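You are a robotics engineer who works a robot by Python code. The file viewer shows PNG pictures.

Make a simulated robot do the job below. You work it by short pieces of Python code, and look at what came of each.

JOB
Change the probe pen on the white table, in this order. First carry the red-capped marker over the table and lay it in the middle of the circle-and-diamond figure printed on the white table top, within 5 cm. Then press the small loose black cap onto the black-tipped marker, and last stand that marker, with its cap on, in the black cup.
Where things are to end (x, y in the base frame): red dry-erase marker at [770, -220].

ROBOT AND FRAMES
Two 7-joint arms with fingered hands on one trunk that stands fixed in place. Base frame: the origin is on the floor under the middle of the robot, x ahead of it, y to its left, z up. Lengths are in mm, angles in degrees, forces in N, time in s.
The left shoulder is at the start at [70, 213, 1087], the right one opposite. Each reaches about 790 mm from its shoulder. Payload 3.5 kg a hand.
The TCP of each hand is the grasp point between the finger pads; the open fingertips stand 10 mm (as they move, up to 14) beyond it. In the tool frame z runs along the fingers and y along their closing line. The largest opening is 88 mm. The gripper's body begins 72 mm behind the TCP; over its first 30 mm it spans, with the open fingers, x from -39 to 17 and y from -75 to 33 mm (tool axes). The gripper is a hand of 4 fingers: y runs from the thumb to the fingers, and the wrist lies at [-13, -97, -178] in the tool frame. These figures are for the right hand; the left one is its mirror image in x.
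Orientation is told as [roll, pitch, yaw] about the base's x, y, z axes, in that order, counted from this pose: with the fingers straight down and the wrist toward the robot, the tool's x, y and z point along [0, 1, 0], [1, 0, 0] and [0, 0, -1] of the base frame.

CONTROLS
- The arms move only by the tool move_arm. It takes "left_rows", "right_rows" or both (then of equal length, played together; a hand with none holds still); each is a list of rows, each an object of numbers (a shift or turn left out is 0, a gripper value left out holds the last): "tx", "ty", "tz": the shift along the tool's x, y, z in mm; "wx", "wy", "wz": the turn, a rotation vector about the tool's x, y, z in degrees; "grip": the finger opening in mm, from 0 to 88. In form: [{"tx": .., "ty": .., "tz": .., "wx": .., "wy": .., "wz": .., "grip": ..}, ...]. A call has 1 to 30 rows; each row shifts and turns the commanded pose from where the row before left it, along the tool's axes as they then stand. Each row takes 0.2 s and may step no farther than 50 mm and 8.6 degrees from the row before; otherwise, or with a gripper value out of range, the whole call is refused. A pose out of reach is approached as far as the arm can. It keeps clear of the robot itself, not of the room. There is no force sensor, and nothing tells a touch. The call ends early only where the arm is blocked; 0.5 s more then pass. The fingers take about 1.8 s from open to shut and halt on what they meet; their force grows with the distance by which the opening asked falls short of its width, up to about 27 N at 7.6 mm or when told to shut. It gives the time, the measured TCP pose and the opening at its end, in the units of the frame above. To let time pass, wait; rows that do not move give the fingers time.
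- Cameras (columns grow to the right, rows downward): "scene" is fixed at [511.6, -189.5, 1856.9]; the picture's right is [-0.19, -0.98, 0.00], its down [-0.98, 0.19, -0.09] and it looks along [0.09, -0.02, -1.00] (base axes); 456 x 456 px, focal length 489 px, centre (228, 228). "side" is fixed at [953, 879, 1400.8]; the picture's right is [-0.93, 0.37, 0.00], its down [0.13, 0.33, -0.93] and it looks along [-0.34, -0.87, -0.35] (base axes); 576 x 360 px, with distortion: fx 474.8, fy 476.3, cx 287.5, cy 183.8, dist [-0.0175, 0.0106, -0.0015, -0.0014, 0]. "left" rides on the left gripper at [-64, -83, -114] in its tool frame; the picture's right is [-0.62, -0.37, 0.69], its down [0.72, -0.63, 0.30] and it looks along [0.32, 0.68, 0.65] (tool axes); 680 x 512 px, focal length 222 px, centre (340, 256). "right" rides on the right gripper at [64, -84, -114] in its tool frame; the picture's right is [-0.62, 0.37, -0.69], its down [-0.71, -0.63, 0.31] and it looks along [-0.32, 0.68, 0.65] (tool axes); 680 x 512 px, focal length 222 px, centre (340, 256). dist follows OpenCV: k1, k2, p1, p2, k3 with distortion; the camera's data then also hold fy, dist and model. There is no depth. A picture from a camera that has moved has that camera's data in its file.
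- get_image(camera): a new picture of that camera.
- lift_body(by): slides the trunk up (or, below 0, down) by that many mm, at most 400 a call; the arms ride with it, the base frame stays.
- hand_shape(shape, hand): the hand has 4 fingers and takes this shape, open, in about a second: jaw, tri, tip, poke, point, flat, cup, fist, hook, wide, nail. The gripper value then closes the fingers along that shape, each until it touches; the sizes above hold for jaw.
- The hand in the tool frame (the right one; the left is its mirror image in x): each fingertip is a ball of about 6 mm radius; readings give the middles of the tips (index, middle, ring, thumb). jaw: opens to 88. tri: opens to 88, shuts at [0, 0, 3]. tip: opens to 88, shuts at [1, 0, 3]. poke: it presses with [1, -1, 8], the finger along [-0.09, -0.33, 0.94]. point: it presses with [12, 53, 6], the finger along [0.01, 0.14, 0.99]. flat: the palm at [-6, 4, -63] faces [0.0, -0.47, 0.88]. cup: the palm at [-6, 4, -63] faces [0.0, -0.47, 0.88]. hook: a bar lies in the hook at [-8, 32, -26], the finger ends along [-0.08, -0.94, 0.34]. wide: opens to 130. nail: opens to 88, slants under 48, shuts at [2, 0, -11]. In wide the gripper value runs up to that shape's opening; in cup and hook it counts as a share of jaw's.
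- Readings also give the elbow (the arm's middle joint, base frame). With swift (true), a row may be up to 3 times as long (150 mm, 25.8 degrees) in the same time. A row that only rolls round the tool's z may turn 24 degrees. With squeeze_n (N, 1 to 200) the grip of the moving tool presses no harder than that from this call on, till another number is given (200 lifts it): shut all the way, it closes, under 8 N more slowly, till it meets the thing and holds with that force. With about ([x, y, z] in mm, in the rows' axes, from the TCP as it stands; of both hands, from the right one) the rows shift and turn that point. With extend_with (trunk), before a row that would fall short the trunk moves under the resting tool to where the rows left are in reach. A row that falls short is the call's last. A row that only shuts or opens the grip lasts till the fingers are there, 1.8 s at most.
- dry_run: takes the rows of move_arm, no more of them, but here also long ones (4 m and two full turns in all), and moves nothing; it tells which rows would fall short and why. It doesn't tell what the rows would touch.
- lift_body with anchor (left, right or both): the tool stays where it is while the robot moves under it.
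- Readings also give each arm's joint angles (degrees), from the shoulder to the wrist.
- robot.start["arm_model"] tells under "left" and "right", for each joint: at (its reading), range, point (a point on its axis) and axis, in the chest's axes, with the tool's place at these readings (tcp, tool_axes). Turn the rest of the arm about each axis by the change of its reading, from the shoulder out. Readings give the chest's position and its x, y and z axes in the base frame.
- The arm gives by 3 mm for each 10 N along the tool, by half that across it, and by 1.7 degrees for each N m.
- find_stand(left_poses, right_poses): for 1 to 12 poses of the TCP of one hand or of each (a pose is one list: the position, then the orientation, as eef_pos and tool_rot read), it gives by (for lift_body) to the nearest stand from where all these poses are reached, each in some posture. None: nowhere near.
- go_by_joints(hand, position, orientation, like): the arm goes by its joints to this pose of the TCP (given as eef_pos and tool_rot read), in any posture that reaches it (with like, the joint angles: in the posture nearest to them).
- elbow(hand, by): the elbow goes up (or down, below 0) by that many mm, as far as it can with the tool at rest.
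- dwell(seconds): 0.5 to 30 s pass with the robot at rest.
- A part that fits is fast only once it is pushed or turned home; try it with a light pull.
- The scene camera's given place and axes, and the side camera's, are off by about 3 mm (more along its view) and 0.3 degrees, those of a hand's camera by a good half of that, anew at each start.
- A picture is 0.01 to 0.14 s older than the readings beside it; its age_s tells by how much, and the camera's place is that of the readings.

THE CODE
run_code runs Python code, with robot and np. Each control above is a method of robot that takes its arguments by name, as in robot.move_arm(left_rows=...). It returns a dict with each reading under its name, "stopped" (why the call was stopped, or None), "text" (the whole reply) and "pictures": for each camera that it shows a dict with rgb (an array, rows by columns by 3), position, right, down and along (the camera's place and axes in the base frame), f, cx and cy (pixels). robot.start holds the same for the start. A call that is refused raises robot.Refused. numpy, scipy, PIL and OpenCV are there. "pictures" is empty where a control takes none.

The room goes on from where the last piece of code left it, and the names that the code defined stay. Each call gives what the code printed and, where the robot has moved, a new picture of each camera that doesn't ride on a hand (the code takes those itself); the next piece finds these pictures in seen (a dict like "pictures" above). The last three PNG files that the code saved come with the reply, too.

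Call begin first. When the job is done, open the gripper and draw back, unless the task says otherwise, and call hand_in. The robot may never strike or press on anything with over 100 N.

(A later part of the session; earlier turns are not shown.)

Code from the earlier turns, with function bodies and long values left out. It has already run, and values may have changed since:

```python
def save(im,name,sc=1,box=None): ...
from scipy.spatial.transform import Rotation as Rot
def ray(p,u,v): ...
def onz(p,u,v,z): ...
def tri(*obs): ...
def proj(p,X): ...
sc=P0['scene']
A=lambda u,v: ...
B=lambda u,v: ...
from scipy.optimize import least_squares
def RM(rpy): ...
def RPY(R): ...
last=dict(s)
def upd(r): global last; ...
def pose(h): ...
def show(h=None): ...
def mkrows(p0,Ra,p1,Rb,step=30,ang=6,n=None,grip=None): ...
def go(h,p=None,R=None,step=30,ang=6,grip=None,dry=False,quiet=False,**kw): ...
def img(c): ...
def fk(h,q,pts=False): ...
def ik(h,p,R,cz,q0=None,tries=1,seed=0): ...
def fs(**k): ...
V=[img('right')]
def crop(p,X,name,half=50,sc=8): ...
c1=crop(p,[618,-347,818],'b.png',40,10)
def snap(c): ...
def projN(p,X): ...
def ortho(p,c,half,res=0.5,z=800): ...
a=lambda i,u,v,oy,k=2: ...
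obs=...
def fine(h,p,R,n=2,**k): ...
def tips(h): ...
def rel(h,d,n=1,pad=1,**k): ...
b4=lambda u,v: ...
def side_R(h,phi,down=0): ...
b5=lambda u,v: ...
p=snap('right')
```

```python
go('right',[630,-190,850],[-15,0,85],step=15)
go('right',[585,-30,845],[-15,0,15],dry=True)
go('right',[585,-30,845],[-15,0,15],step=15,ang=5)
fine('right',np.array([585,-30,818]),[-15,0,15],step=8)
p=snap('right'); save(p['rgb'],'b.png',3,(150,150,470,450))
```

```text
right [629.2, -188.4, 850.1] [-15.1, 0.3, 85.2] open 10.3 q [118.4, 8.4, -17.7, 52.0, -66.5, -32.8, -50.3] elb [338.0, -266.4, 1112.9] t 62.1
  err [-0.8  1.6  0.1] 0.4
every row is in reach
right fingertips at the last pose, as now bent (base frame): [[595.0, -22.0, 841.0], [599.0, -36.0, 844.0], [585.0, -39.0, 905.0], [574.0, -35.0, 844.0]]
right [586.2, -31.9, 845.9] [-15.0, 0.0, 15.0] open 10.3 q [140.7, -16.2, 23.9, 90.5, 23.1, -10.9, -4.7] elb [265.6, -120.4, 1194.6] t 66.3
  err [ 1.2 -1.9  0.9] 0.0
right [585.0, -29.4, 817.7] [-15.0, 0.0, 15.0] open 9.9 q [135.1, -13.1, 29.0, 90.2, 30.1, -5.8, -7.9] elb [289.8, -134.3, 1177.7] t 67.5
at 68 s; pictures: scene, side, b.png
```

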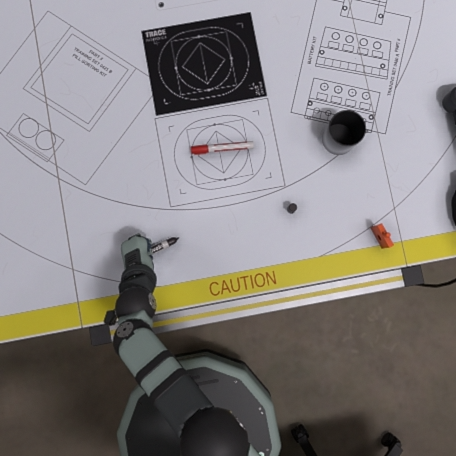

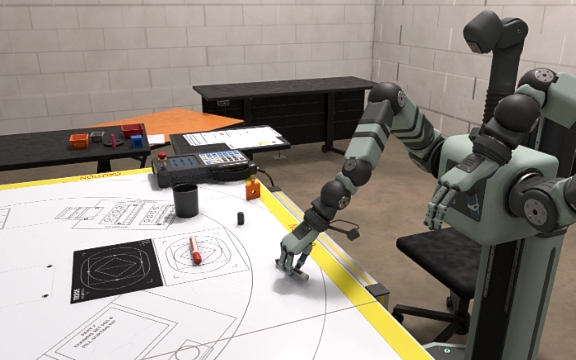

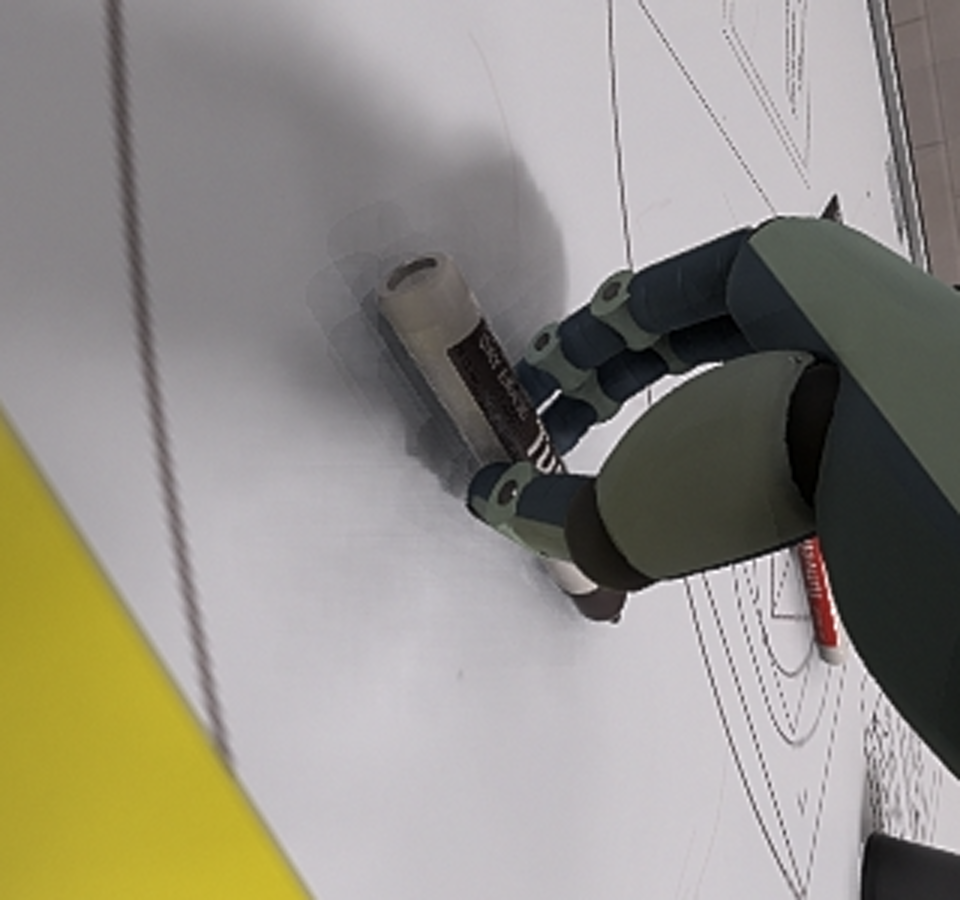

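```python
rel('right',[0,0,-6.0],n=4); print(last['right_eef_pos'],last['right_fingertips'])
upd(robot.move_arm(right_rows=[{'grip':16},{},{},{'grip':20},{},{},{},{'grip':34},{},{}])); print(last['right_eef_pos'],last['right_fingertips'])
p=snap('right'); save(p['rgb'],'a.png',3,(150,150,470,450))
rel('right',[0,0,30],n=4,pad=0)
go('right',[585,-90,900],[0,0,15],step=20)
p=snap('right');V.append(p); save(p['rgb'],'b.png',2,(0,92,480,512))
```

```text
[584.9, -29.2, 812.0] [[8.4, 11.0, 3.2], [-6.2, 9.7, 5.0], [-22.1, -2.5, -56.1], [0.1, -13.3, 2.3]]
[585.6, -30.6, 811.7] [[7.1, 23.3, 3.0], [-7.5, 23.2, 3.2], [-20.4, -6.3, -46.4], [0.4, -24.3, 3.1]]
right [584.8, -89.1, 900.3] [0.0, -0.1, 15.0] open 33.7 q [144.6, 7.6, 27.3, 95.2, 19.8, -14.3, -15.1] elb [264.1, -237.2, 1220.5] t 75.8
  err [-0.2  0.9  0.3] 0.1
at 76 s; pictures: scene, side, a.png, b.png
```

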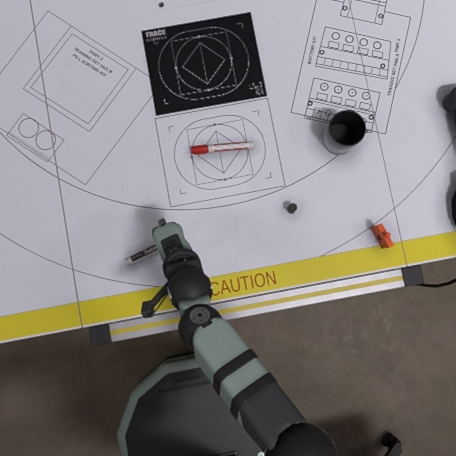

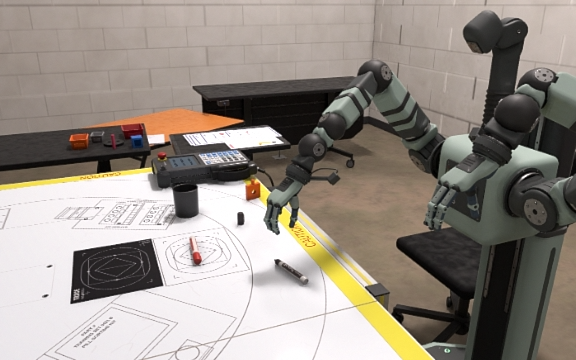

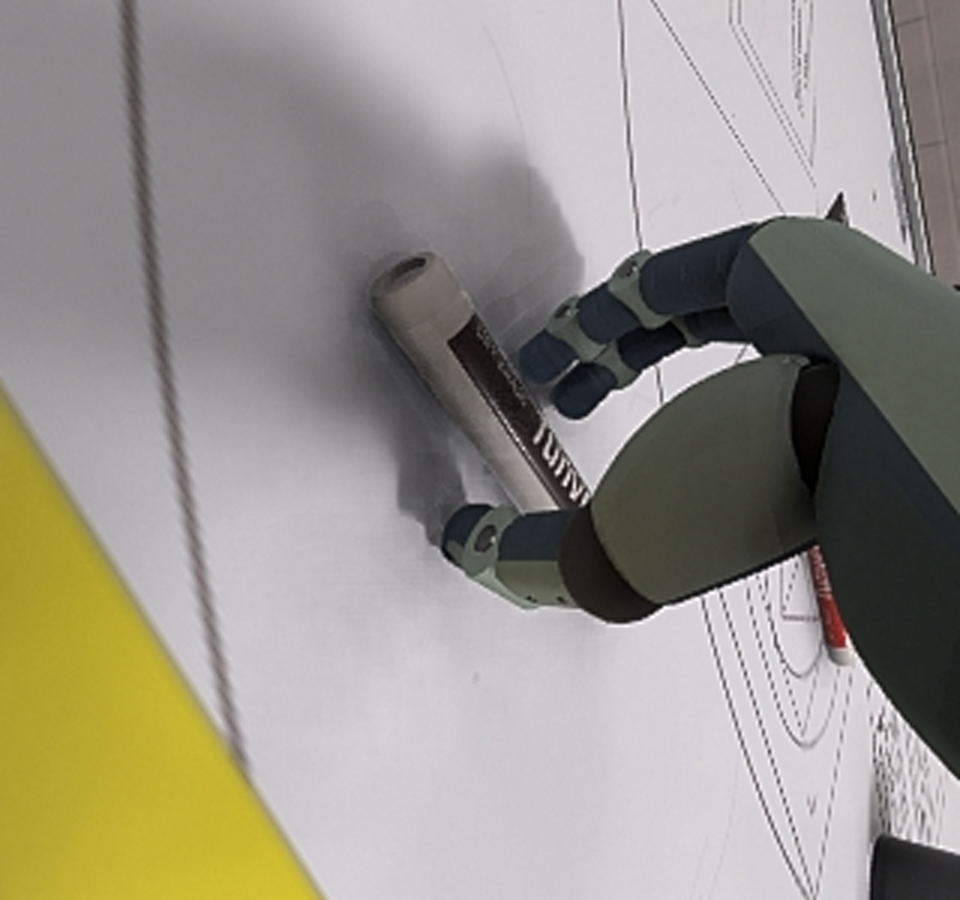

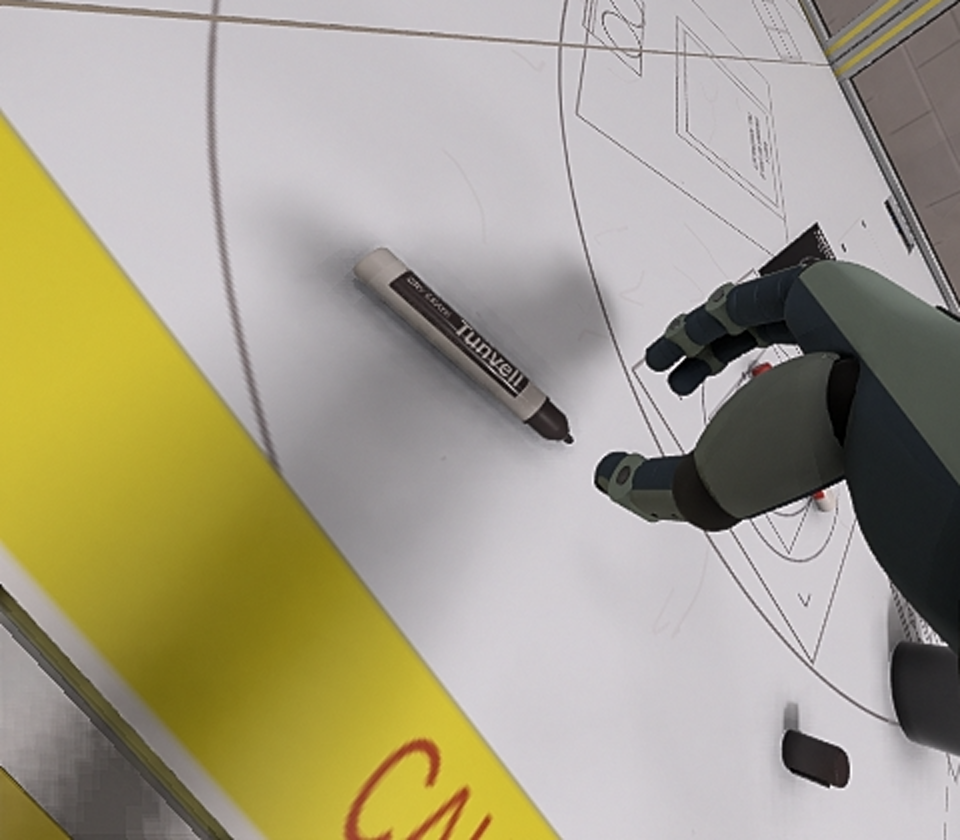

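```python
b6=lambda u,v:(V[6],(u+.5)/2-.5,92+(v+.5)/2-.5)
bt=onz(*b6(368,260),806);tp=onz(*b6(573,443),806);print(bt,tp,np.linalg.norm(tp-bt),np.degrees(np.arctan2(*(tp-bt)[1::-1])))
go('right',[600,-350,920],[0,0,0],grip=50)
V.append(snap('right'))
W=[]
go('left',[500,130,980],[0,0,-10])
go('left',[600,50,930],[0,0,-20]); W.append(snap('left'))
go('left',[590,-44,890],[0,0,15],grip=44); W.append(snap('left'))
save(W[0]['rgb'],'a.png',2,(200,0,680,420))
save(W[1]['rgb'],'b.png',2,(200,0,680,420))
save(V[7]['rgb'],'c.png',2,(0,0,480,420))
```

```text
[573.1  17.7 806. ] [ 606.2 -103.2  806. ] 125.42110852007066 -74.67205719809907
right [598.6, -350.0, 920.7] [0.3, 0.2, 0.1] open 50.4 q [149.1, 28.7, 7.1, 86.0, 18.4, -23.3, -31.7] elb [229.6, -352.8, 1206.4] t 79.2
  err [-1.4  0.   0.7] 0.4
left [499.4, 131.6, 979.8] [0.1, 0.0, -9.8] open 87.7 q [147.6, 32.4, 60.6, 109.1, 61.8, -12.4, -22.5] elb [225.5, 350.9, 1209.7] t 81.6
  err [-0.6  1.6 -0.2] 0.2
left [600.2, 49.3, 930.6] [-0.1, -0.2, -19.8] open 87.7 q [130.8, 14.8, 57.8, 81.6, 48.8, -13.5, -35.9] elb [300.5, 263.1, 1173.6] t 83.1
  err [ 0.2 -0.7  0.6] 0.3
left [589.1, -43.6, 890.8] [-0.1, 0.1, 14.7] open 43.4 q [125.2, -14.7, 57.9, 61.3, 69.6, -12.1, -0.1] elb [310.8, 111.4, 1146.8] t 86.1
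  err [-0.9  0.4  0.8] 0.3
at 87 s; pictures: scene, side, a.png, b.png, c.png
```

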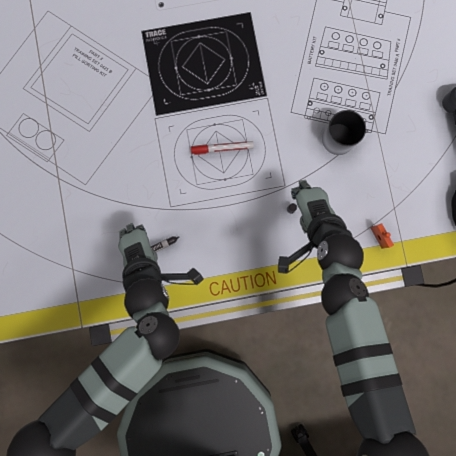

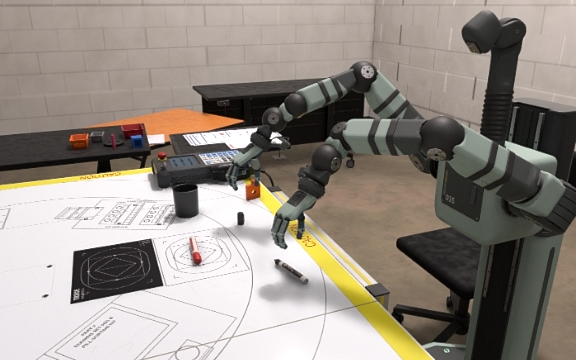

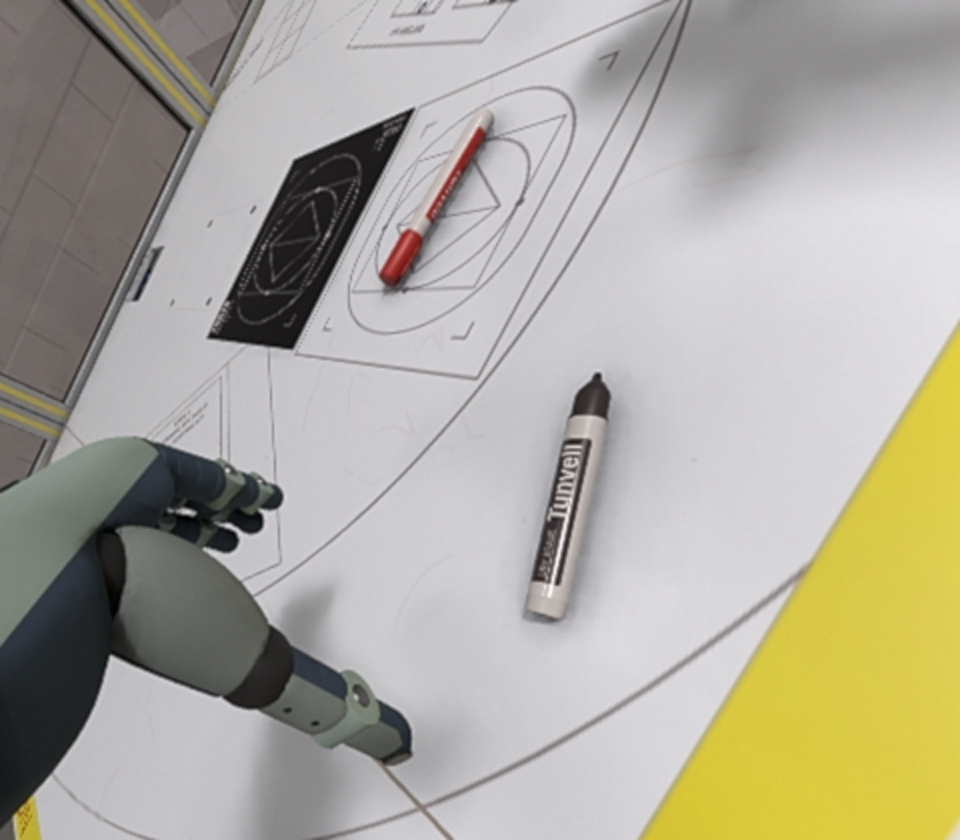

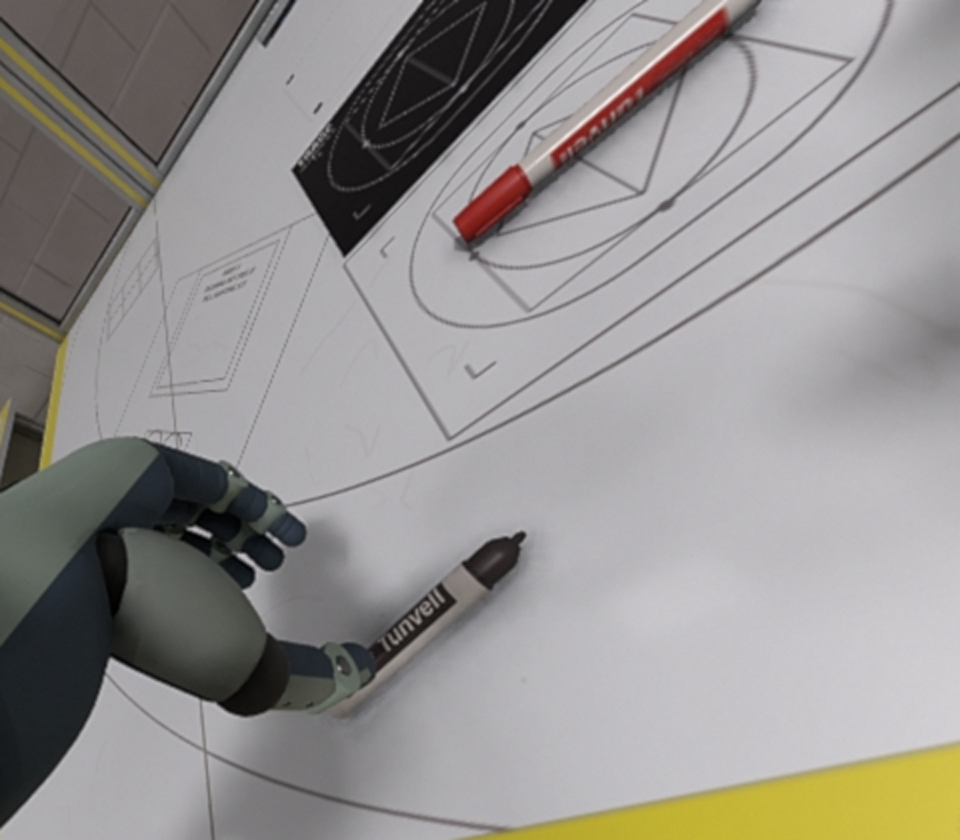

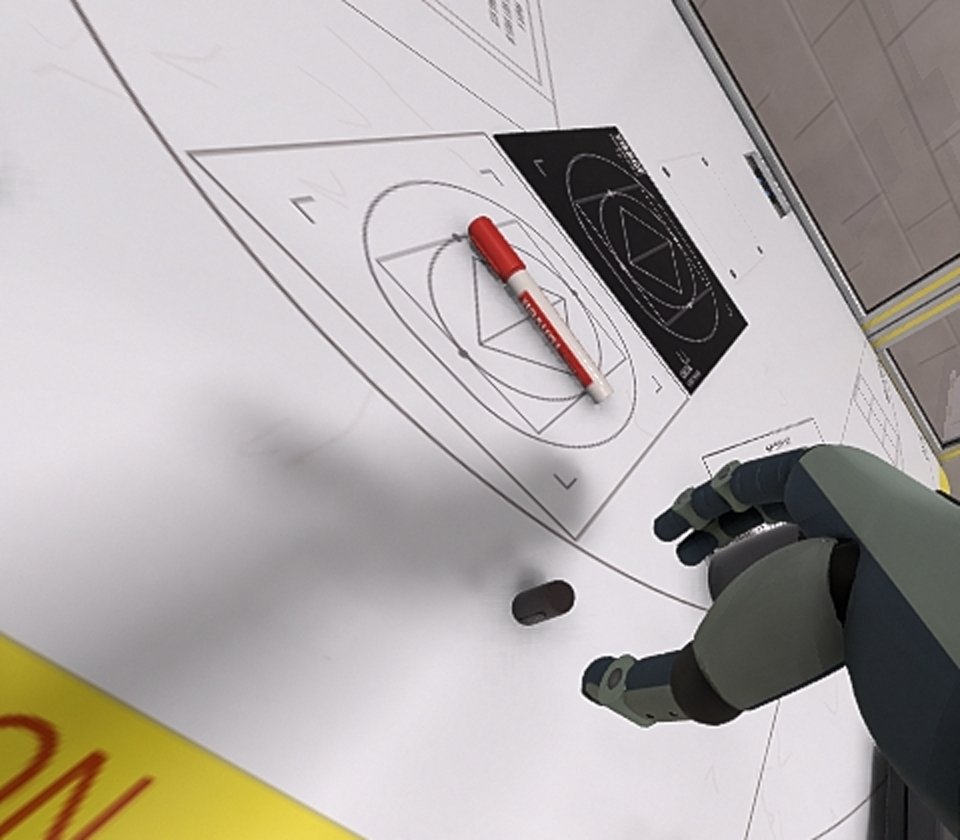

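```python
w=lambda i,u,v:(W[i],200+(u+.5)/2-.5,(v+.5)/2-.5)
obs['whBL']+=[b4(208,309),b6(633,372),a(7,188,153,0),w(0,477,378),w(1,449,439)]
obs['blkBL']+=[b4(537,145),a(7,494,135,0),w(0,292,349),w(1,344,256)]
obs['blkBR']+=[a(7,692,394,0),w(0,415,107)]
obs['whBR']=[a(0,383,366,0,1.5),b4(664,654),b6(813,661),a(7,577,539,0),A(616,556),B(655,269)]
obs['diaB']=[b4(550,428),a(7,481,343,0),w(0,499,205),w(1,643,192),b5(596,514)]
obs['dotB']=[a(7,463,354,0),w(0,520,202),w(1,667,206),b5(580,497)]
obs['dotL']=[b4(513,293),a(7,457,238,0),w(0,404,291),w(1,473,255),a(1,637,442,0)]
obs['sqBL']=[b4(435,370),a(7,378,260,0),w(0,475,287),w(1,529,311),b5(639,395),a(1,584,464,0)]
obs['sqBR']=[b4(615,521),a(7,540,432,0),w(0,565,116),w(1,852,60),b5(488,651),b6(790,552),a(2,711,767,92),a(1,661,614,0)]
obs['blkTL']=[A(185,92),B(43,575),w(0,208,337),w(1,292,170),b4(642,89),a(7,616,127,0)]
obs['blkTR']=[A(512,37),B(56,364),w(0,293,159),a(7,748,324,0)]
obs['speck']=[b6(443,458),w(0,694,459),w(1,523,680),a(2,402,430,92),a(3,370,721,92),a(1,228,376,0)]
obs['x1']+=[b6(217,17),w(1,206,750)]
def kind(p):
    if p is sc or abs(p['f']-489.2)<1: return 'scene'
    if 'dist' in p: return 'side'
    return p.get('cam') or ('left' if any(p is x for x in W) else 'right')
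def corr(p,d):
    C=np.c_[p['right'],p['down'],p['along']];q=dict(p)
    C2=C@Rot.from_rotvec(np.radians(d[3:6])).as_matrix()
    q['position']=p['position']+C@d[:3];q['right'],q['down'],q['along']=C2.T;return q
names=list(obs);views=[]
for o in obs.values():
    for x in o:
        if not any(x[0] is v for v in views): views.append(x[0])
vi=lambda p:[i for i,v in enumerate(views) if v is p][0]
cams=['right','left','scene','side']
x0=np.r_[np.zeros(24),np.zeros(6*len(views)),np.array([onz(*obs[n][0],800)[:2] for n in names]).ravel()]
def res(x):
    D=x[:24].reshape(4,6);E=x[24:24+6*len(views)].reshape(-1,6);X=x[24+6*len(views):].reshape(-1,2)
    vv=[corr(v,D[cams.index(kind(v))]+E[i]) for i,v in enumerate(views)]
    r=[(projN(vv[vi(p)],[*X[j],800])[0]-[u,v])/0.5 for j,n in enumerate(names) for p,u,v in obs[n]]
    return np.r_[np.ravel(r),(D/np.array([[1.8]*3+[.18]*3]*2+[[3]*3+[.3]*3]*2)).ravel(),(E/([.5]*3+[.08]*3)).ravel()]
r=least_squares(res,x0,loss='soft_l1');CAL=dict(zip(cams,r.x[:24].reshape(4,6)))
for c in cams: print(c,np.round(CAL[c],2).tolist())
rr=res(r.x)[:-24-6*len(views)]*.5;print('rms px',rr.std(),abs(rr).max())
print(dict(zip(names,r.x[24+6*len(views):].reshape(-1,2))))
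K=lambda o:(corr(o[0],CAL[kind(o[0])]),o[1],o[2])
print('tip',tri(K(b6(573,443)),K(w(0,598,373)),K(w(1,525,534))))
print('shoulder',tri(K(b6(537,410)),K(w(0,589,419)),K(w(1,477,575))))
print('butt',tri(K(b6(368,260)),K(w(0,545,613))))
print('cap top',tri(K(a(7,558,596,0)),K(c1(518,370)),K(a(1,659,799,0)),K(b4(686,816))))
```

```text
right [0.84, -0.71, -1.9, 0.03, -0.09, -0.16]
left [0.27, 0.27, -0.15, -0.15, 0.01, 0.12]
scene [-0.22, -0.3, 1.77, -0.07, 0.05, -0.16]
side [-1.58, -1.18, -1.4, 0.1, -0.2, -0.04]
rms px 0.3724172294896611 1.708803035533549
{'whBL': array([673.6, -94.3]), 'blkBL': array([880.3, -97.5]), 'diaL': array([ 774.1, -173.4]), 'diaR': array([ 773.7, -268.9]), 'diaT': array([ 821.1, -222. ]), 'blkBR': array([ 879.2, -347.2]), 'x1': array([579.4, 134.6]), 'x2': array([508.4, 134.6]), 'x3': array([777.9, 137. ]), 'whBR': array([ 674.2, -346.9]), 'diaB': array([ 726.3, -221.4]), 'dotB': array([ 710.8, -221.4]), 'dotL': array([ 773.7, -158.6]), 'sqBL': array([ 711.1, -159.4]), 'sqBR': array([ 711.6, -283.8]), 'blkTL': array([1076.6,  -98.6]), 'blkTR': array([1075.7, -347.5]), 'speck': array([554.1, -71.6])}
tip (array([ 605.9, -102.6,  806.5]), [0.5, 0.4, 0.2])
shoulder (array([598.2, -77.2, 808.5]), [0.3, 0.5, 0.2])
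butt (array([571.9,  18.1, 808. ]), [0.0, 0.0])
cap top (array([ 620.4, -349.7,  834. ]), [0.8, 0.7, 0.5, 0.2])
at 87 s; pictures: none, as the robot has not moved
```

```python
_img=img
def snap(c):
    upd(robot.dwell(seconds=0.5)); p=_img(c); p=corr(p,CAL[c]); p['cam']=c
    if c in('left','right'): p['tcp'],p['R']=pose(c)
    return p
fine('left',np.array([590.4,-47.4,830]),[0,0,15.8],step=20,grip=36)
fine('left',np.array([590.4,-47.4,813]),[0,0,15.8],step=6)
print(last['left_fingertips'])
for i in range(2):
    rel('left',[0,0,-1.3]); print(last['left_eef_pos'],last['left_fingertips'])
p=snap('left'); save(p['rgb'],'a.png',3,(210,130,530,430))
```

```text
left [590.9, -45.0, 829.7] [0.0, 0.2, 15.7] open 35.3 q [118.0, -15.8, 56.5, 61.6, 67.8, -5.8, 3.5] elb [324.2, 107.4, 1113.8] t 88.6
left [589.0, -46.1, 813.2] [-0.4, -0.1, 16.0] open 35.3 q [116.5, -15.7, 56.0, 63.2, 67.0, -3.6, 5.7] elb [325.2, 108.1, 1105.2] t 90.3
[[-5.0, 23.7, 3.4], [9.0, 23.1, 3.2], [23.0, 25.1, -0.3], [0.7, -25.1, 3.1]]
[590.7, -48.5, 811.2] [[-5.0, 23.7, 3.4], [9.0, 23.1, 3.2], [23.0, 25.1, -0.3], [0.7, -25.1, 3.1]]
[589.7, -48.1, 810.2] [[-5.0, 23.7, 3.4], [9.0, 23.1, 3.2], [23.0, 25.1, -0.3], [0.7, -25.1, 3.1]]
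at 92 s; pictures: scene, side, a.png
```

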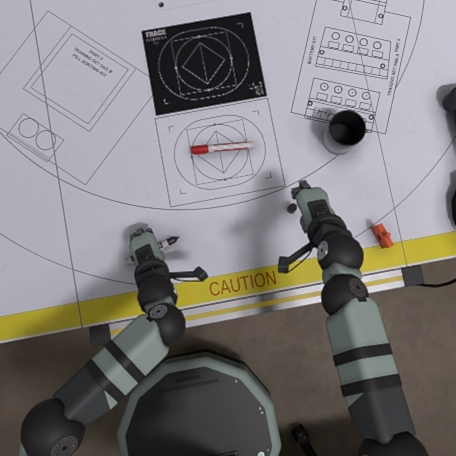

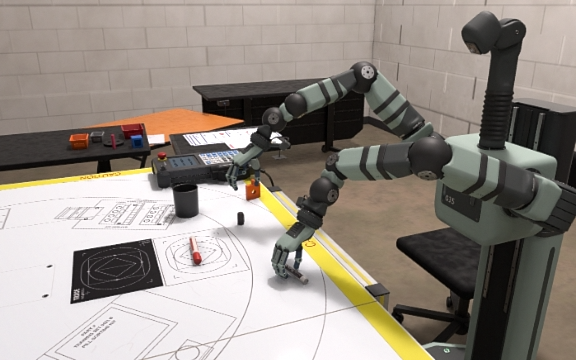

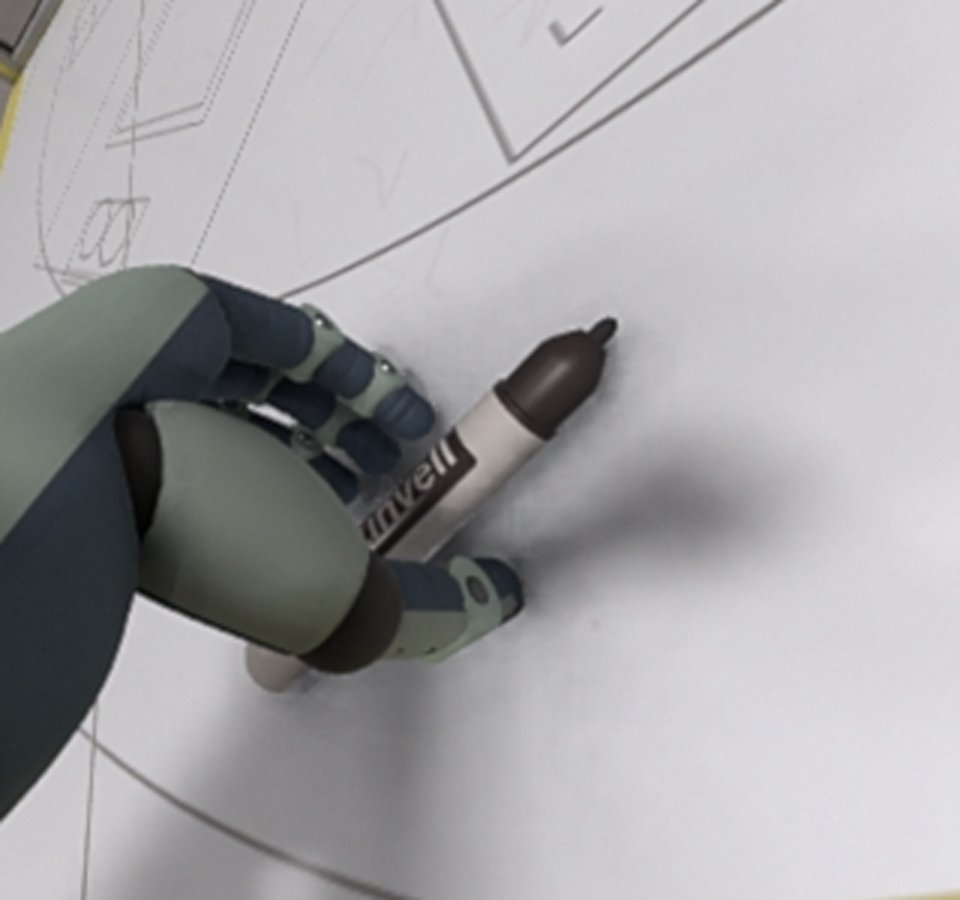

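```python
upd(robot.move_arm(left_rows=[{'grip':24}]))
upd(robot.move_arm(left_rows=[{'grip':0},{},{}],squeeze_n=16)); show('left'); print(last['left_fingertips'])
pA=snap('left'); save(pA['rgb'],'a.png',3,(210,130,530,430))
rel('left',[0,0,20],n=4); show('left'); print(last['left_fingertips'])
pB=snap('left'); save(pB['rgb'],'b.png',3,(210,130,530,430))
```

```text
left [589.6, -48.2, 809.9] [-0.4, -0.1, 16.0] open 11.9 q [116.1, -15.7, 55.9, 63.3, 66.8, -3.4, 5.8] elb [327.0, 111.7, 1102.8] t 94.6
[[-4.6, 12.2, 3.2], [9.5, 11.0, 3.5], [22.9, 9.0, 1.9], [-0.4, -13.3, 1.9]]
left [589.9, -47.3, 830.6] [-0.4, -0.1, 16.0] open 10.1 q [118.4, -15.8, 56.6, 62.4, 67.8, -5.6, 4.5] elb [320.6, 110.2, 1111.9] t 96.4
[[-5.7, 10.5, 3.2], [9.0, 9.4, 3.2], [23.3, 8.4, 0.3], [-0.6, -13.4, 2.6]]
at 97 s; pictures: scene, side, a.png, b.png
```

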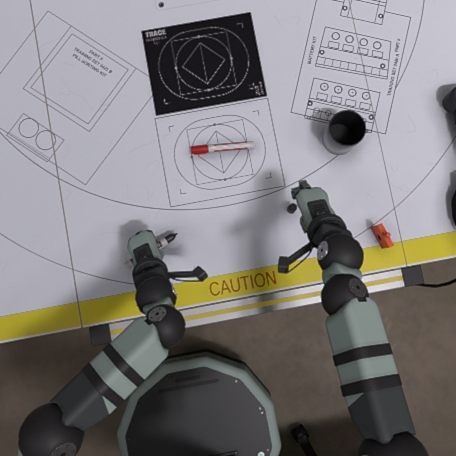

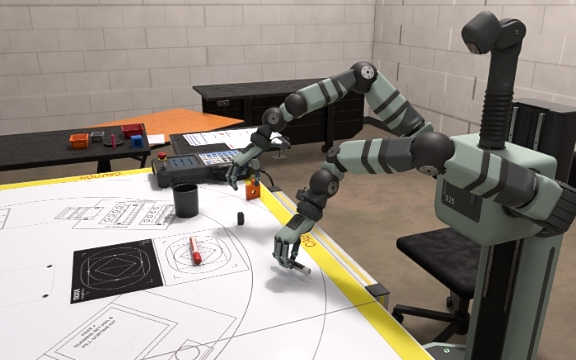

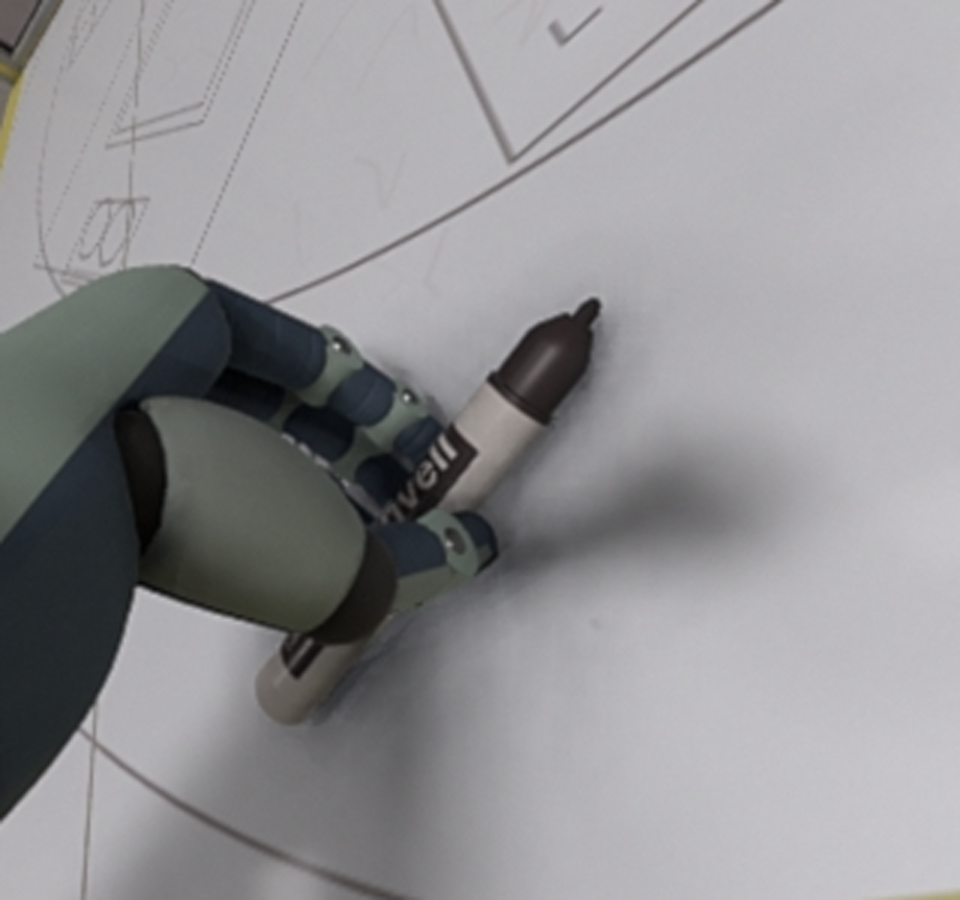

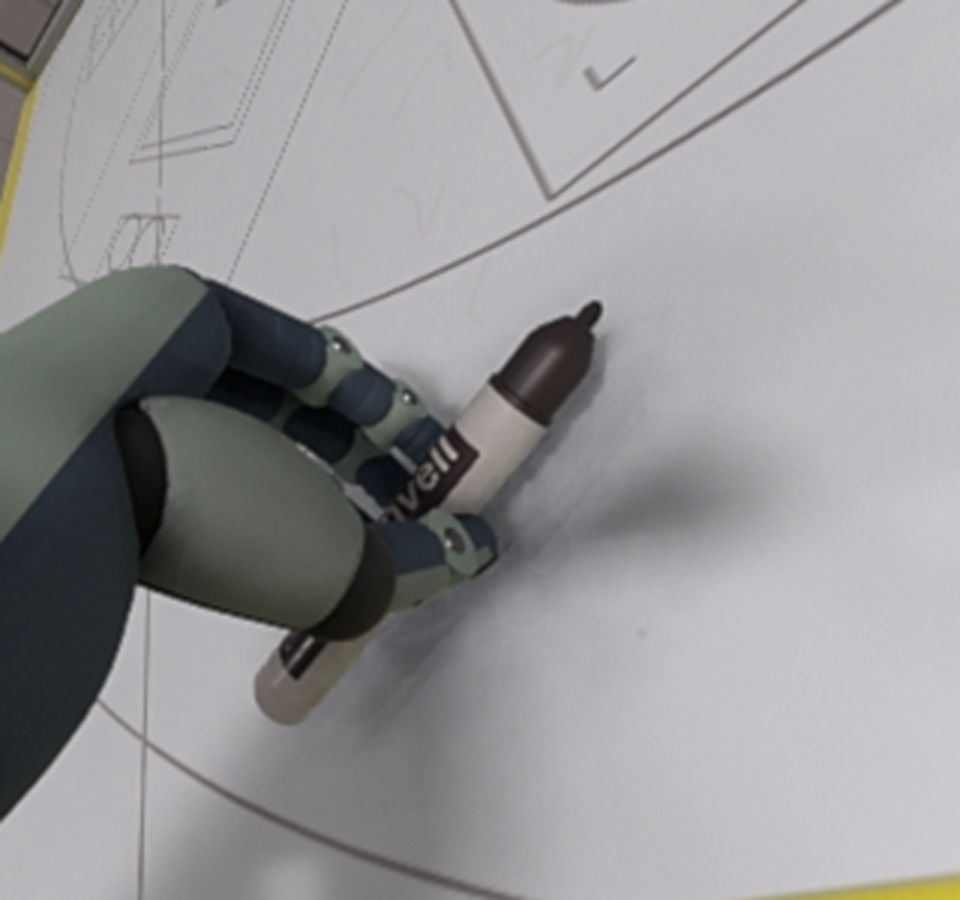

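```python
L3=lambda p,u,v:(p,210+(u+.5)/3-.5,130+(v+.5)/3-.5)
def tool(p,X): return p['R'].T@(np.array(X)-p['tcp'])
tipT=tool(pA,onz(*L3(pA,597,299),808));shT=tool(pA,onz(*L3(pA,519,401),808));buT=tool(pA,onz(*L3(pA,280,702),808))
print(tipT,shT,buT,np.linalg.norm(tipT-buT))
axT=(tipT-buT)/np.linalg.norm(tipT-buT);print(axT*100)
def align(R,a_tool,target):
    a=R@a_tool;v=np.cross(a,target);sn=np.linalg.norm(v)
    return Rot.from_rotvec(v/max(sn,1e-9)*np.arctan2(sn,a@target)).as_matrix()@R
go('left',[570,-50,940],[0,0,0],step=20)
for phi in (-50,-60,-70):
    RL=align(side_R('left',phi),axT,np.array([0,0,1.]))
    print(phi,RPY(RL));go('left',[550,-70,930],RL,dry=True)
```

```text
[-56.8   5.5   2.4] [-30.1   1.6   2.2] [ 66.6 -10.4   1.5] 124.40508162713265
[-99.2  12.8   0.7]
left [570.2, -49.8, 939.6] [0.1, 0.0, 0.1] open 10.1 q [131.2, -7.2, 63.8, 69.9, 66.1, -12.6, -11.0] elb [295.4, 150.5, 1180.3] t 98.6
  err [ 0.2  0.2 -0.4] 0.1
-50 [-90.4  -7.3  40. ]
every row is in reach
left fingertips at the last pose, as now bent (base frame): [[560.0, -67.0, 937.0], [561.0, -66.0, 922.0], [559.0, -63.0, 908.0], [542.0, -82.0, 929.0]]
-60 [-90.4  -7.3  30. ]
every row is in reach
left fingertips at the last pose, as now bent (base frame): [[560.0, -68.0, 937.0], [561.0, -68.0, 922.0], [560.0, -65.0, 908.0], [540.0, -80.0, 929.0]]
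-70 [-90.4  -7.3  20. ]
every row is in reach
left fingertips at the last pose, as now bent (base frame): [[560.0, -70.0, 937.0], [561.0, -70.0, 922.0], [561.0, -67.0, 908.0], [539.0, -78.0, 929.0]]
at 99 s; pictures: scene, side
```

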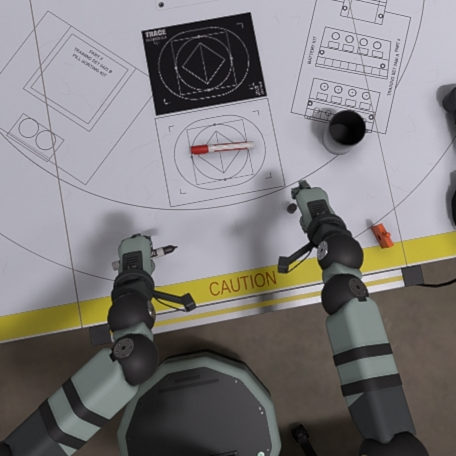

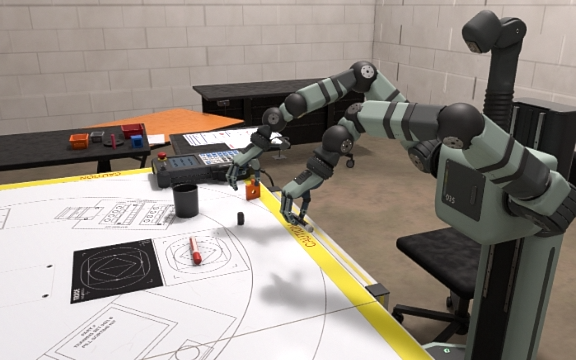

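```python
RL=align(side_R('left',-62),axT,np.array([0,0,1.]))
go('left',[535,-70,935],RL,ang=5)
fine('left',np.array([535,-70,905]),RL,step=10)
p=snap('left'); save(p['rgb'],'a.png',1.5)
q=snap('side'); save(q['rgb'],'b.png',4,(240,160,480,340))
print(fk('left',last['left_joint angles'],True)[2]+last['chest position'])
```

```text
left [535.5, -71.1, 935.3] [-90.1, -7.3, 27.9] open 10.5 q [110.4, 8.6, 33.8, 114.5, -68.8, 69.5, -18.0] elb [353.1, 241.2, 1079.9] t 102.9
  err [ 0.5 -1.1  0.3] 0.3
left [535.3, -69.8, 905.4] [-90.7, -7.1, 28.2] open 9.9 q [104.5, 4.3, 29.5, 109.9, -82.3, 69.0, -26.9] elb [362.6, 221.6, 1045.1] t 104.8
[[  70.4  144.8  997.2]
 [  70.4  212.3  997.2]
 [ 155.9  218.6 1019.3]
 [ 362.7  219.3 1046.9]
 [ 371.5  108.5  853. ]
 [ 366.1   41.6  880. ]
 [ 415.8   18.4  884.8]]
at 106 s; pictures: scene, side, a.png, b.png
```

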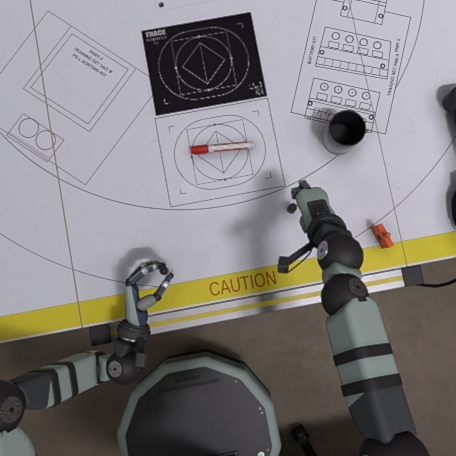

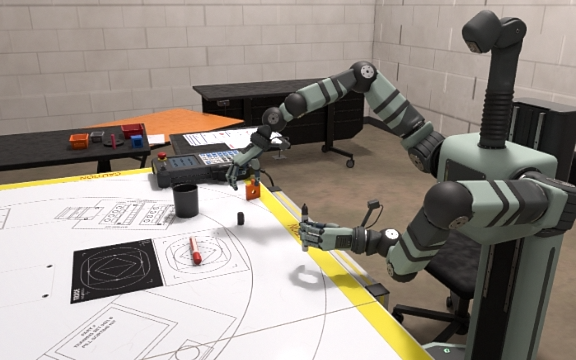

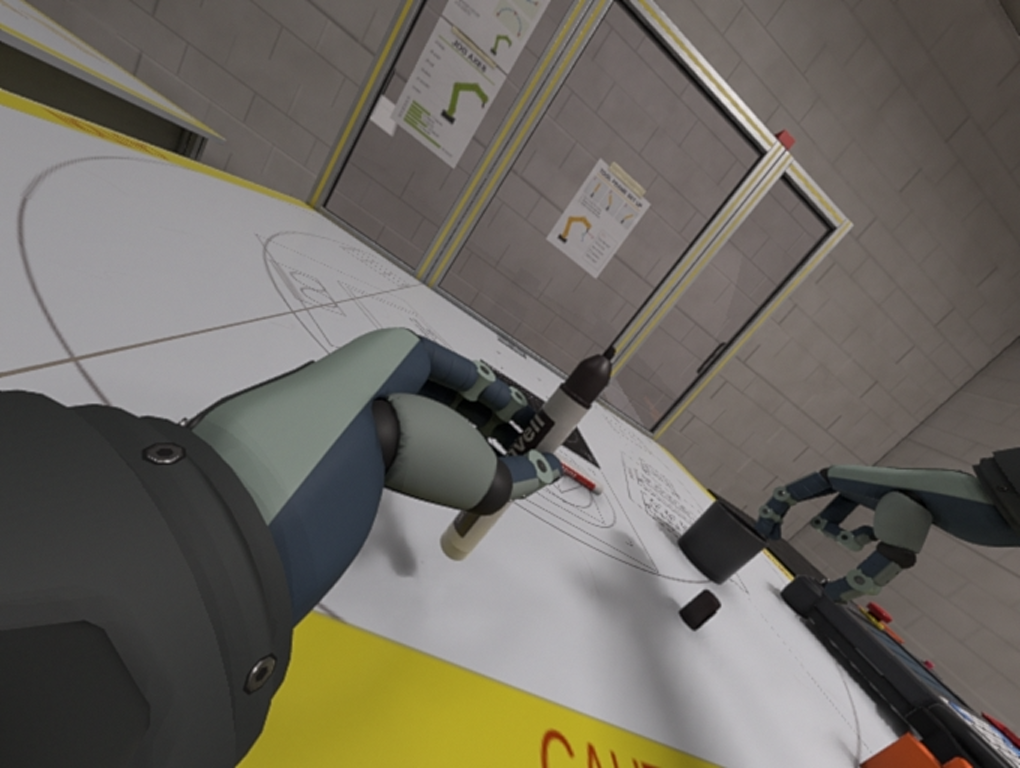

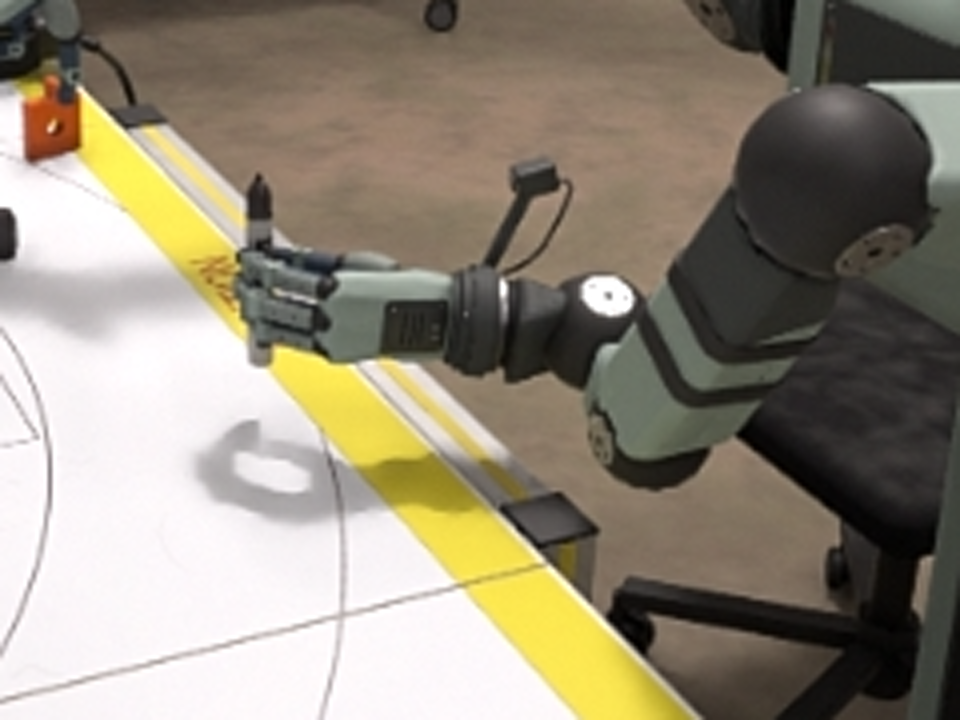

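```python
S4=lambda u,v:(q,240+(u+.5)/4-.5,160+(v+.5)/4-.5)
scK=corr(sc,CAL['scene'])
print(tri(S4(599,527),(scK,93,345.5)),tri(S4(556,491),(scK,111.5,342)),tri(S4(500,507),(scK,108,322)))
print(tri(S4(599,527),K(a(3,70,85,92))),tri(S4(541,546),K(a(3,228,152,92))))
ql=last['left_joint angles']
for phi in (-62,-52):
  RLx=align(side_R('left',phi),axT,np.array([0,0,1.]))
  for cz in (997,950,900):
    for q1 in (110,90,70,50):
        q0=np.array(ql);q0[0]=q1
        o=ik('left',[530,-70,867],RLx,cz,q0=q0)[0]
        P=fk('left',o[1],True)[2]+[3,0,cz]
        print(phi,cz,o,P[3],P[4])
```

```text
(array([411.8, 118.5, 803.2]), [0.0, 0.0]) (array([413.1,  78.1, 803.3]), [1.6, 1.6]) (array([453.6,  79.8, 802.9]), [0.7, 0.7])
(array([411.9, 118.5, 803.2]), [0.1, 0.1]) (array([450.3, 119.7, 800.9]), [0.4, 0.4])
-62 997 (0.0, array([ 88.3,  11.1,  41.2, 106.2, -82. ,  58.6, -42. ])) [363.1 252.1 967.2] [353.1 102.7 801.3]
-62 997 (0.0, array([ 88.3,  11.1,  41.2, 106.2, -82. ,  58.6, -42.1])) [363.1 252.1 967.2] [353.1 102.7 801.3]
-62 997 (0.0, array([ 88.3,  11.1,  41.2, 106.2, -82. ,  58.6, -42.1])) [363.1 252.1 967.2] [353.1 102.6 801.3]
-62 997 (0.0, array([ 88.3,  11.1,  41.2, 106.2, -82. ,  58.6, -42.1])) [363.1 252.1 967.2] [353.1 102.6 801.3]
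-62 950 (0.0, array([106.5,   3.9,  29.2, 111.5, -81.3,  70.2, -25.5])) [ 360.9  219.7 1010.6] [369.9 110.5 815.8]
-62 950 (0.0, array([103.7,   7. ,  33.3, 111.7, -79.9,  68. , -29.4])) [362.7 233.9 997.1] [366.8 109.  811.7]
-62 950 (0.0, array([100.2,  10.3,  38.2, 112. , -77.8,  65.5, -33.6])) [363.5 249.2 980.4] [363.1 107.2 807.7]
-62 950 (0.0, array([ 95.5,  14.1,  44.6, 112.4, -74.9,  62.5, -38.3])) [362.4 266.1 958.3] [358.5 104.8 803.6]
-62 900 (0.0, array([110. ,  15.7,  43.8, 117.8, -56.1,  68.4, -16.7])) [349.7 274.4 979.9] [368.2 113.5 825.9]
-62 900 (0.0, array([106.7,  17.5,  47.2, 117.7, -56.6,  67.3, -21.3])) [351.7 282.5 964.8] [366.6 112.3 820.6]
-62 900 (0.0, array([102.8,  19.5,  51.5, 117.7, -56.7,  65.9, -26.4])) [353.1 291.2 946.3] [364.5 110.5 815.2]
-62 900 (0.0, array([ 97.9,  21.6,  56.8, 117.8, -56.2,  64.2, -31.9])) [353.3 300.  924. ] [361.8 108.2 809.6]
-52 997 (0.0, array([111.1, -19.8,  11.4, 106.2, -77.7,  97. ,   2.4])) [ 337.9  108.4 1070.5] [372.4  78.8 851.7]
-52 997 (0.0, array([ 59. ,  13.5,  76.2, 105.5, -82. ,  48.8, -78.9])) [318.9 255.1 840.4] [308.5  38.8 785.1]
-52 997 (0.0, array([ 59. ,  13.5,  76.2, 105.5, -82. ,  48.8, -78.9])) [318.9 255.1 840.4] [308.5  38.8 785.1]
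-52 997 (0.0, array([ 59. ,  13.5,  76.2, 105.5, -82. ,  48.8, -78.9])) [318.9 255.1 840.4] [308.5  38.8 785.1]
-52 950 (0.0, array([115.8, -12.4,  19.7, 111. , -79.9,  93.3,  -8.3])) [ 339.8  141.1 1051.1] [369.3  80.7 837.9]
-52 950 (0.0, array([115.8, -12.5,  19.6, 110.9, -80.2,  93.4,  -8.5])) [ 339.8  140.7 1051. ] [369.4  80.7 837.7]
-52 950 (0.0, array([ 61.4,  13.3,  82. , 110.7, -82. ,  53.6, -85.8])) [326.9 253.4 806.3] [312.   31.9 780.2]
-52 950 (0.0, array([ 61.4,  13.3,  82. , 110.7, -82. ,  53.6, -85.9])) [326.9 253.4 806.3] [312.   31.9 780.2]
-52 900 (0.0, array([114.4,   0.2,  34.5, 114.4, -80.6,  88. , -27.3])) [ 349.   198.7 1001.2] [363.3  77.2 814.1]
-52 900 (0.0, array([114.4,   0.2,  34.4, 114.4, -80.8,  88. , -27.5])) [ 349.   198.4 1001.2] [363.3  77.1 813.9]
-52 900 (0.0, array([ 64. ,  11.9,  88.9, 114.2, -82. ,  59.5, -92.9])) [335.5 246.1 770.8] [316.5  23.5 775.8]
-52 900 (0.0, array([ 64. ,  11.9,  89. , 114.2, -82. ,  59.5, -92.9])) [335.5 246.1 770.8] [316.5  23.5 775.8]
at 106 s; pictures: none, as the robot has not moved
```

```python
qr=last['right_joint angles']
for phi in (-62,-68,-74):
  RLx=align(side_R('left',phi),axT,np.array([0,0,1.]))
  for cz in (997,960):
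    o=ik('left',[505,-80,867],RLx,cz,q0=ql)[0]
    P=fk('left',o[1],True)[2]+[3,0,cz]
    print(phi,cz,o,P[3],P[4],P[6])
  go('left',[505,-80,867],RLx,dry=True)
for cz in (997,960):
  for yaw in (0,30,60): print('cap',cz,yaw,ik('right',[505,-80,950],RM([0,0,yaw]),cz,q0=qr)[0])
  for phi in (40,60,75):
    for dn in (15,30): print('regrasp',cz,phi,dn,ik('right',[505,-80,920],side_R('right',phi,dn),cz,q0=[120,20,-40,110,40,50,30])[0])
```

```text
-62 997 (0.0, array([ 74.6,  15.4,  56.7, 110.6, -82. ,  51.8, -61.2])) [347.2 268.5 905.3] [314.9  79.4 790.5] [387.7   9.6 845.4]
-62 960 (0.0, array([ 80.9,  15.6,  57.2, 114.9, -82. ,  57.2, -61.3])) [355.3 269.7 899. ] [321.1  78.9 787.7] [387.7   9.7 845.4]
every row is in reach
left fingertips at the last pose, as now bent (base frame): [[516.0, -76.0, 872.0], [517.0, -76.0, 859.0], [515.0, -74.0, 846.0], [495.0, -87.0, 865.0]]
-68 997 (0.0, array([ 89.8,  11.4,  38.6, 110.1, -82. ,  54.2, -40.9])) [363.5 254.2 974. ] [341.9 111.2 803.7] [397.7  21.4 845.4]
-68 960 (0.0, array([100.3,   8.9,  34.2, 114.4, -82. ,  60.4, -34.6])) [364.2 243.1 989.7] [350.9 114.  807.7] [397.7  21.4 845.4]
every row is in reach
left fingertips at the last pose, as now bent (base frame): [[516.0, -77.0, 872.0], [517.0, -77.0, 859.0], [516.0, -75.0, 846.0], [495.0, -86.0, 865.0]]
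-74 997 (0.0, array([ 99.3,   5.9,  25.3, 108.7, -82. ,  53. , -24.6])) [ 365.8  231.7 1019.7] [364.9 134.  818.6] [408.8  32.1 845.4]
-74 960 (0.0, array([107.8,   5.6,  24.7, 113.4, -78.4,  56.1, -18.8])) [ 359.3  230.8 1025.8] [369.4 135.4 824. ] [408.8  32.1 845.4]
every row is in reach
left fingertips at the last pose, as now bent (base frame): [[516.0, -79.0, 872.0], [517.0, -78.0, 859.0], [516.0, -76.0, 846.0], [494.0, -85.0, 865.0]]
cap 997 0 (0.0, array([160.2,   4.9,  34.2, 110. ,  32. , -16.7,   6.7]))
cap 997 30 (0.0, array([157.9,  15.3,  29.6, 109.4,  15.9, -18.8, -24.4]))
cap 997 60 (0.0, array([152.1,  20. ,  26.4, 100.9,   1.2, -34.4, -51. ]))
regrasp 997 40 15 (0.0, array([143.8, -21. ,  30.9, 138.4,  71.8,  53.4, 153.1]))
regrasp 997 40 30 (0.0, array([154.7,  -7.1,  34.3, 136.5,  46.9,  37.5, 110.4]))
regrasp 997 60 15 (0.0, array([136. ,  35. ,  18. , 137.2, -31. ,  54.1,   9. ]))
regrasp 997 60 30 (0.0, array([152. ,  21.2,  21.1, 136.2,   5.1,  42.7,  45.6]))
regrasp 997 75 15 (0.0, array([136.2,  41.8,  14.7, 130.1, -34.4,  28.4,   1.6]))
regrasp 997 75 30 (0.0, array([149. ,  32.9,  14.7, 130.4, -14.4,  25.6,  16. ]))
cap 960 0 (0.0, array([163.4,   5.2,  34.6, 106.2,  32.9, -23.2,   4.4]))
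cap 960 30 (0.0, array([161.1,  15.2,  30.3, 105.7,  16.8, -25.5, -24.1]))
cap 960 60 (0.0, array([154.9,  19.7,  27.4,  97.3,   1.8, -40.2, -49.1]))
regrasp 960 40 15 (0.0, array([153.9, -13.1,  33.6, 139.5,  59.1,  49.8, 135.7]))
regrasp 960 40 30 (0.0, array([161.8,  -2.6,  35.1, 136. ,  42.7,  30.9, 103.2]))
regrasp 960 60 15 (0.0, array([147.5,  33. ,  19.2, 138.1, -14.9,  50.7,  27.4]))
regrasp 960 60 30 (0.0, array([159.4,  21.1,  22.1, 135.6,   8.8,  35.2,  50.3]))
regrasp 960 75 15 (0.0, array([143.8,  44.9,  18.4, 131.1, -23.3,  26.2,   9. ]))
regrasp 960 75 30 (0.0, array([156.2,  32.4,  15.7, 129.9,  -9.5,  20.5,  22.4]))
at 106 s; pictures: scene, side
```

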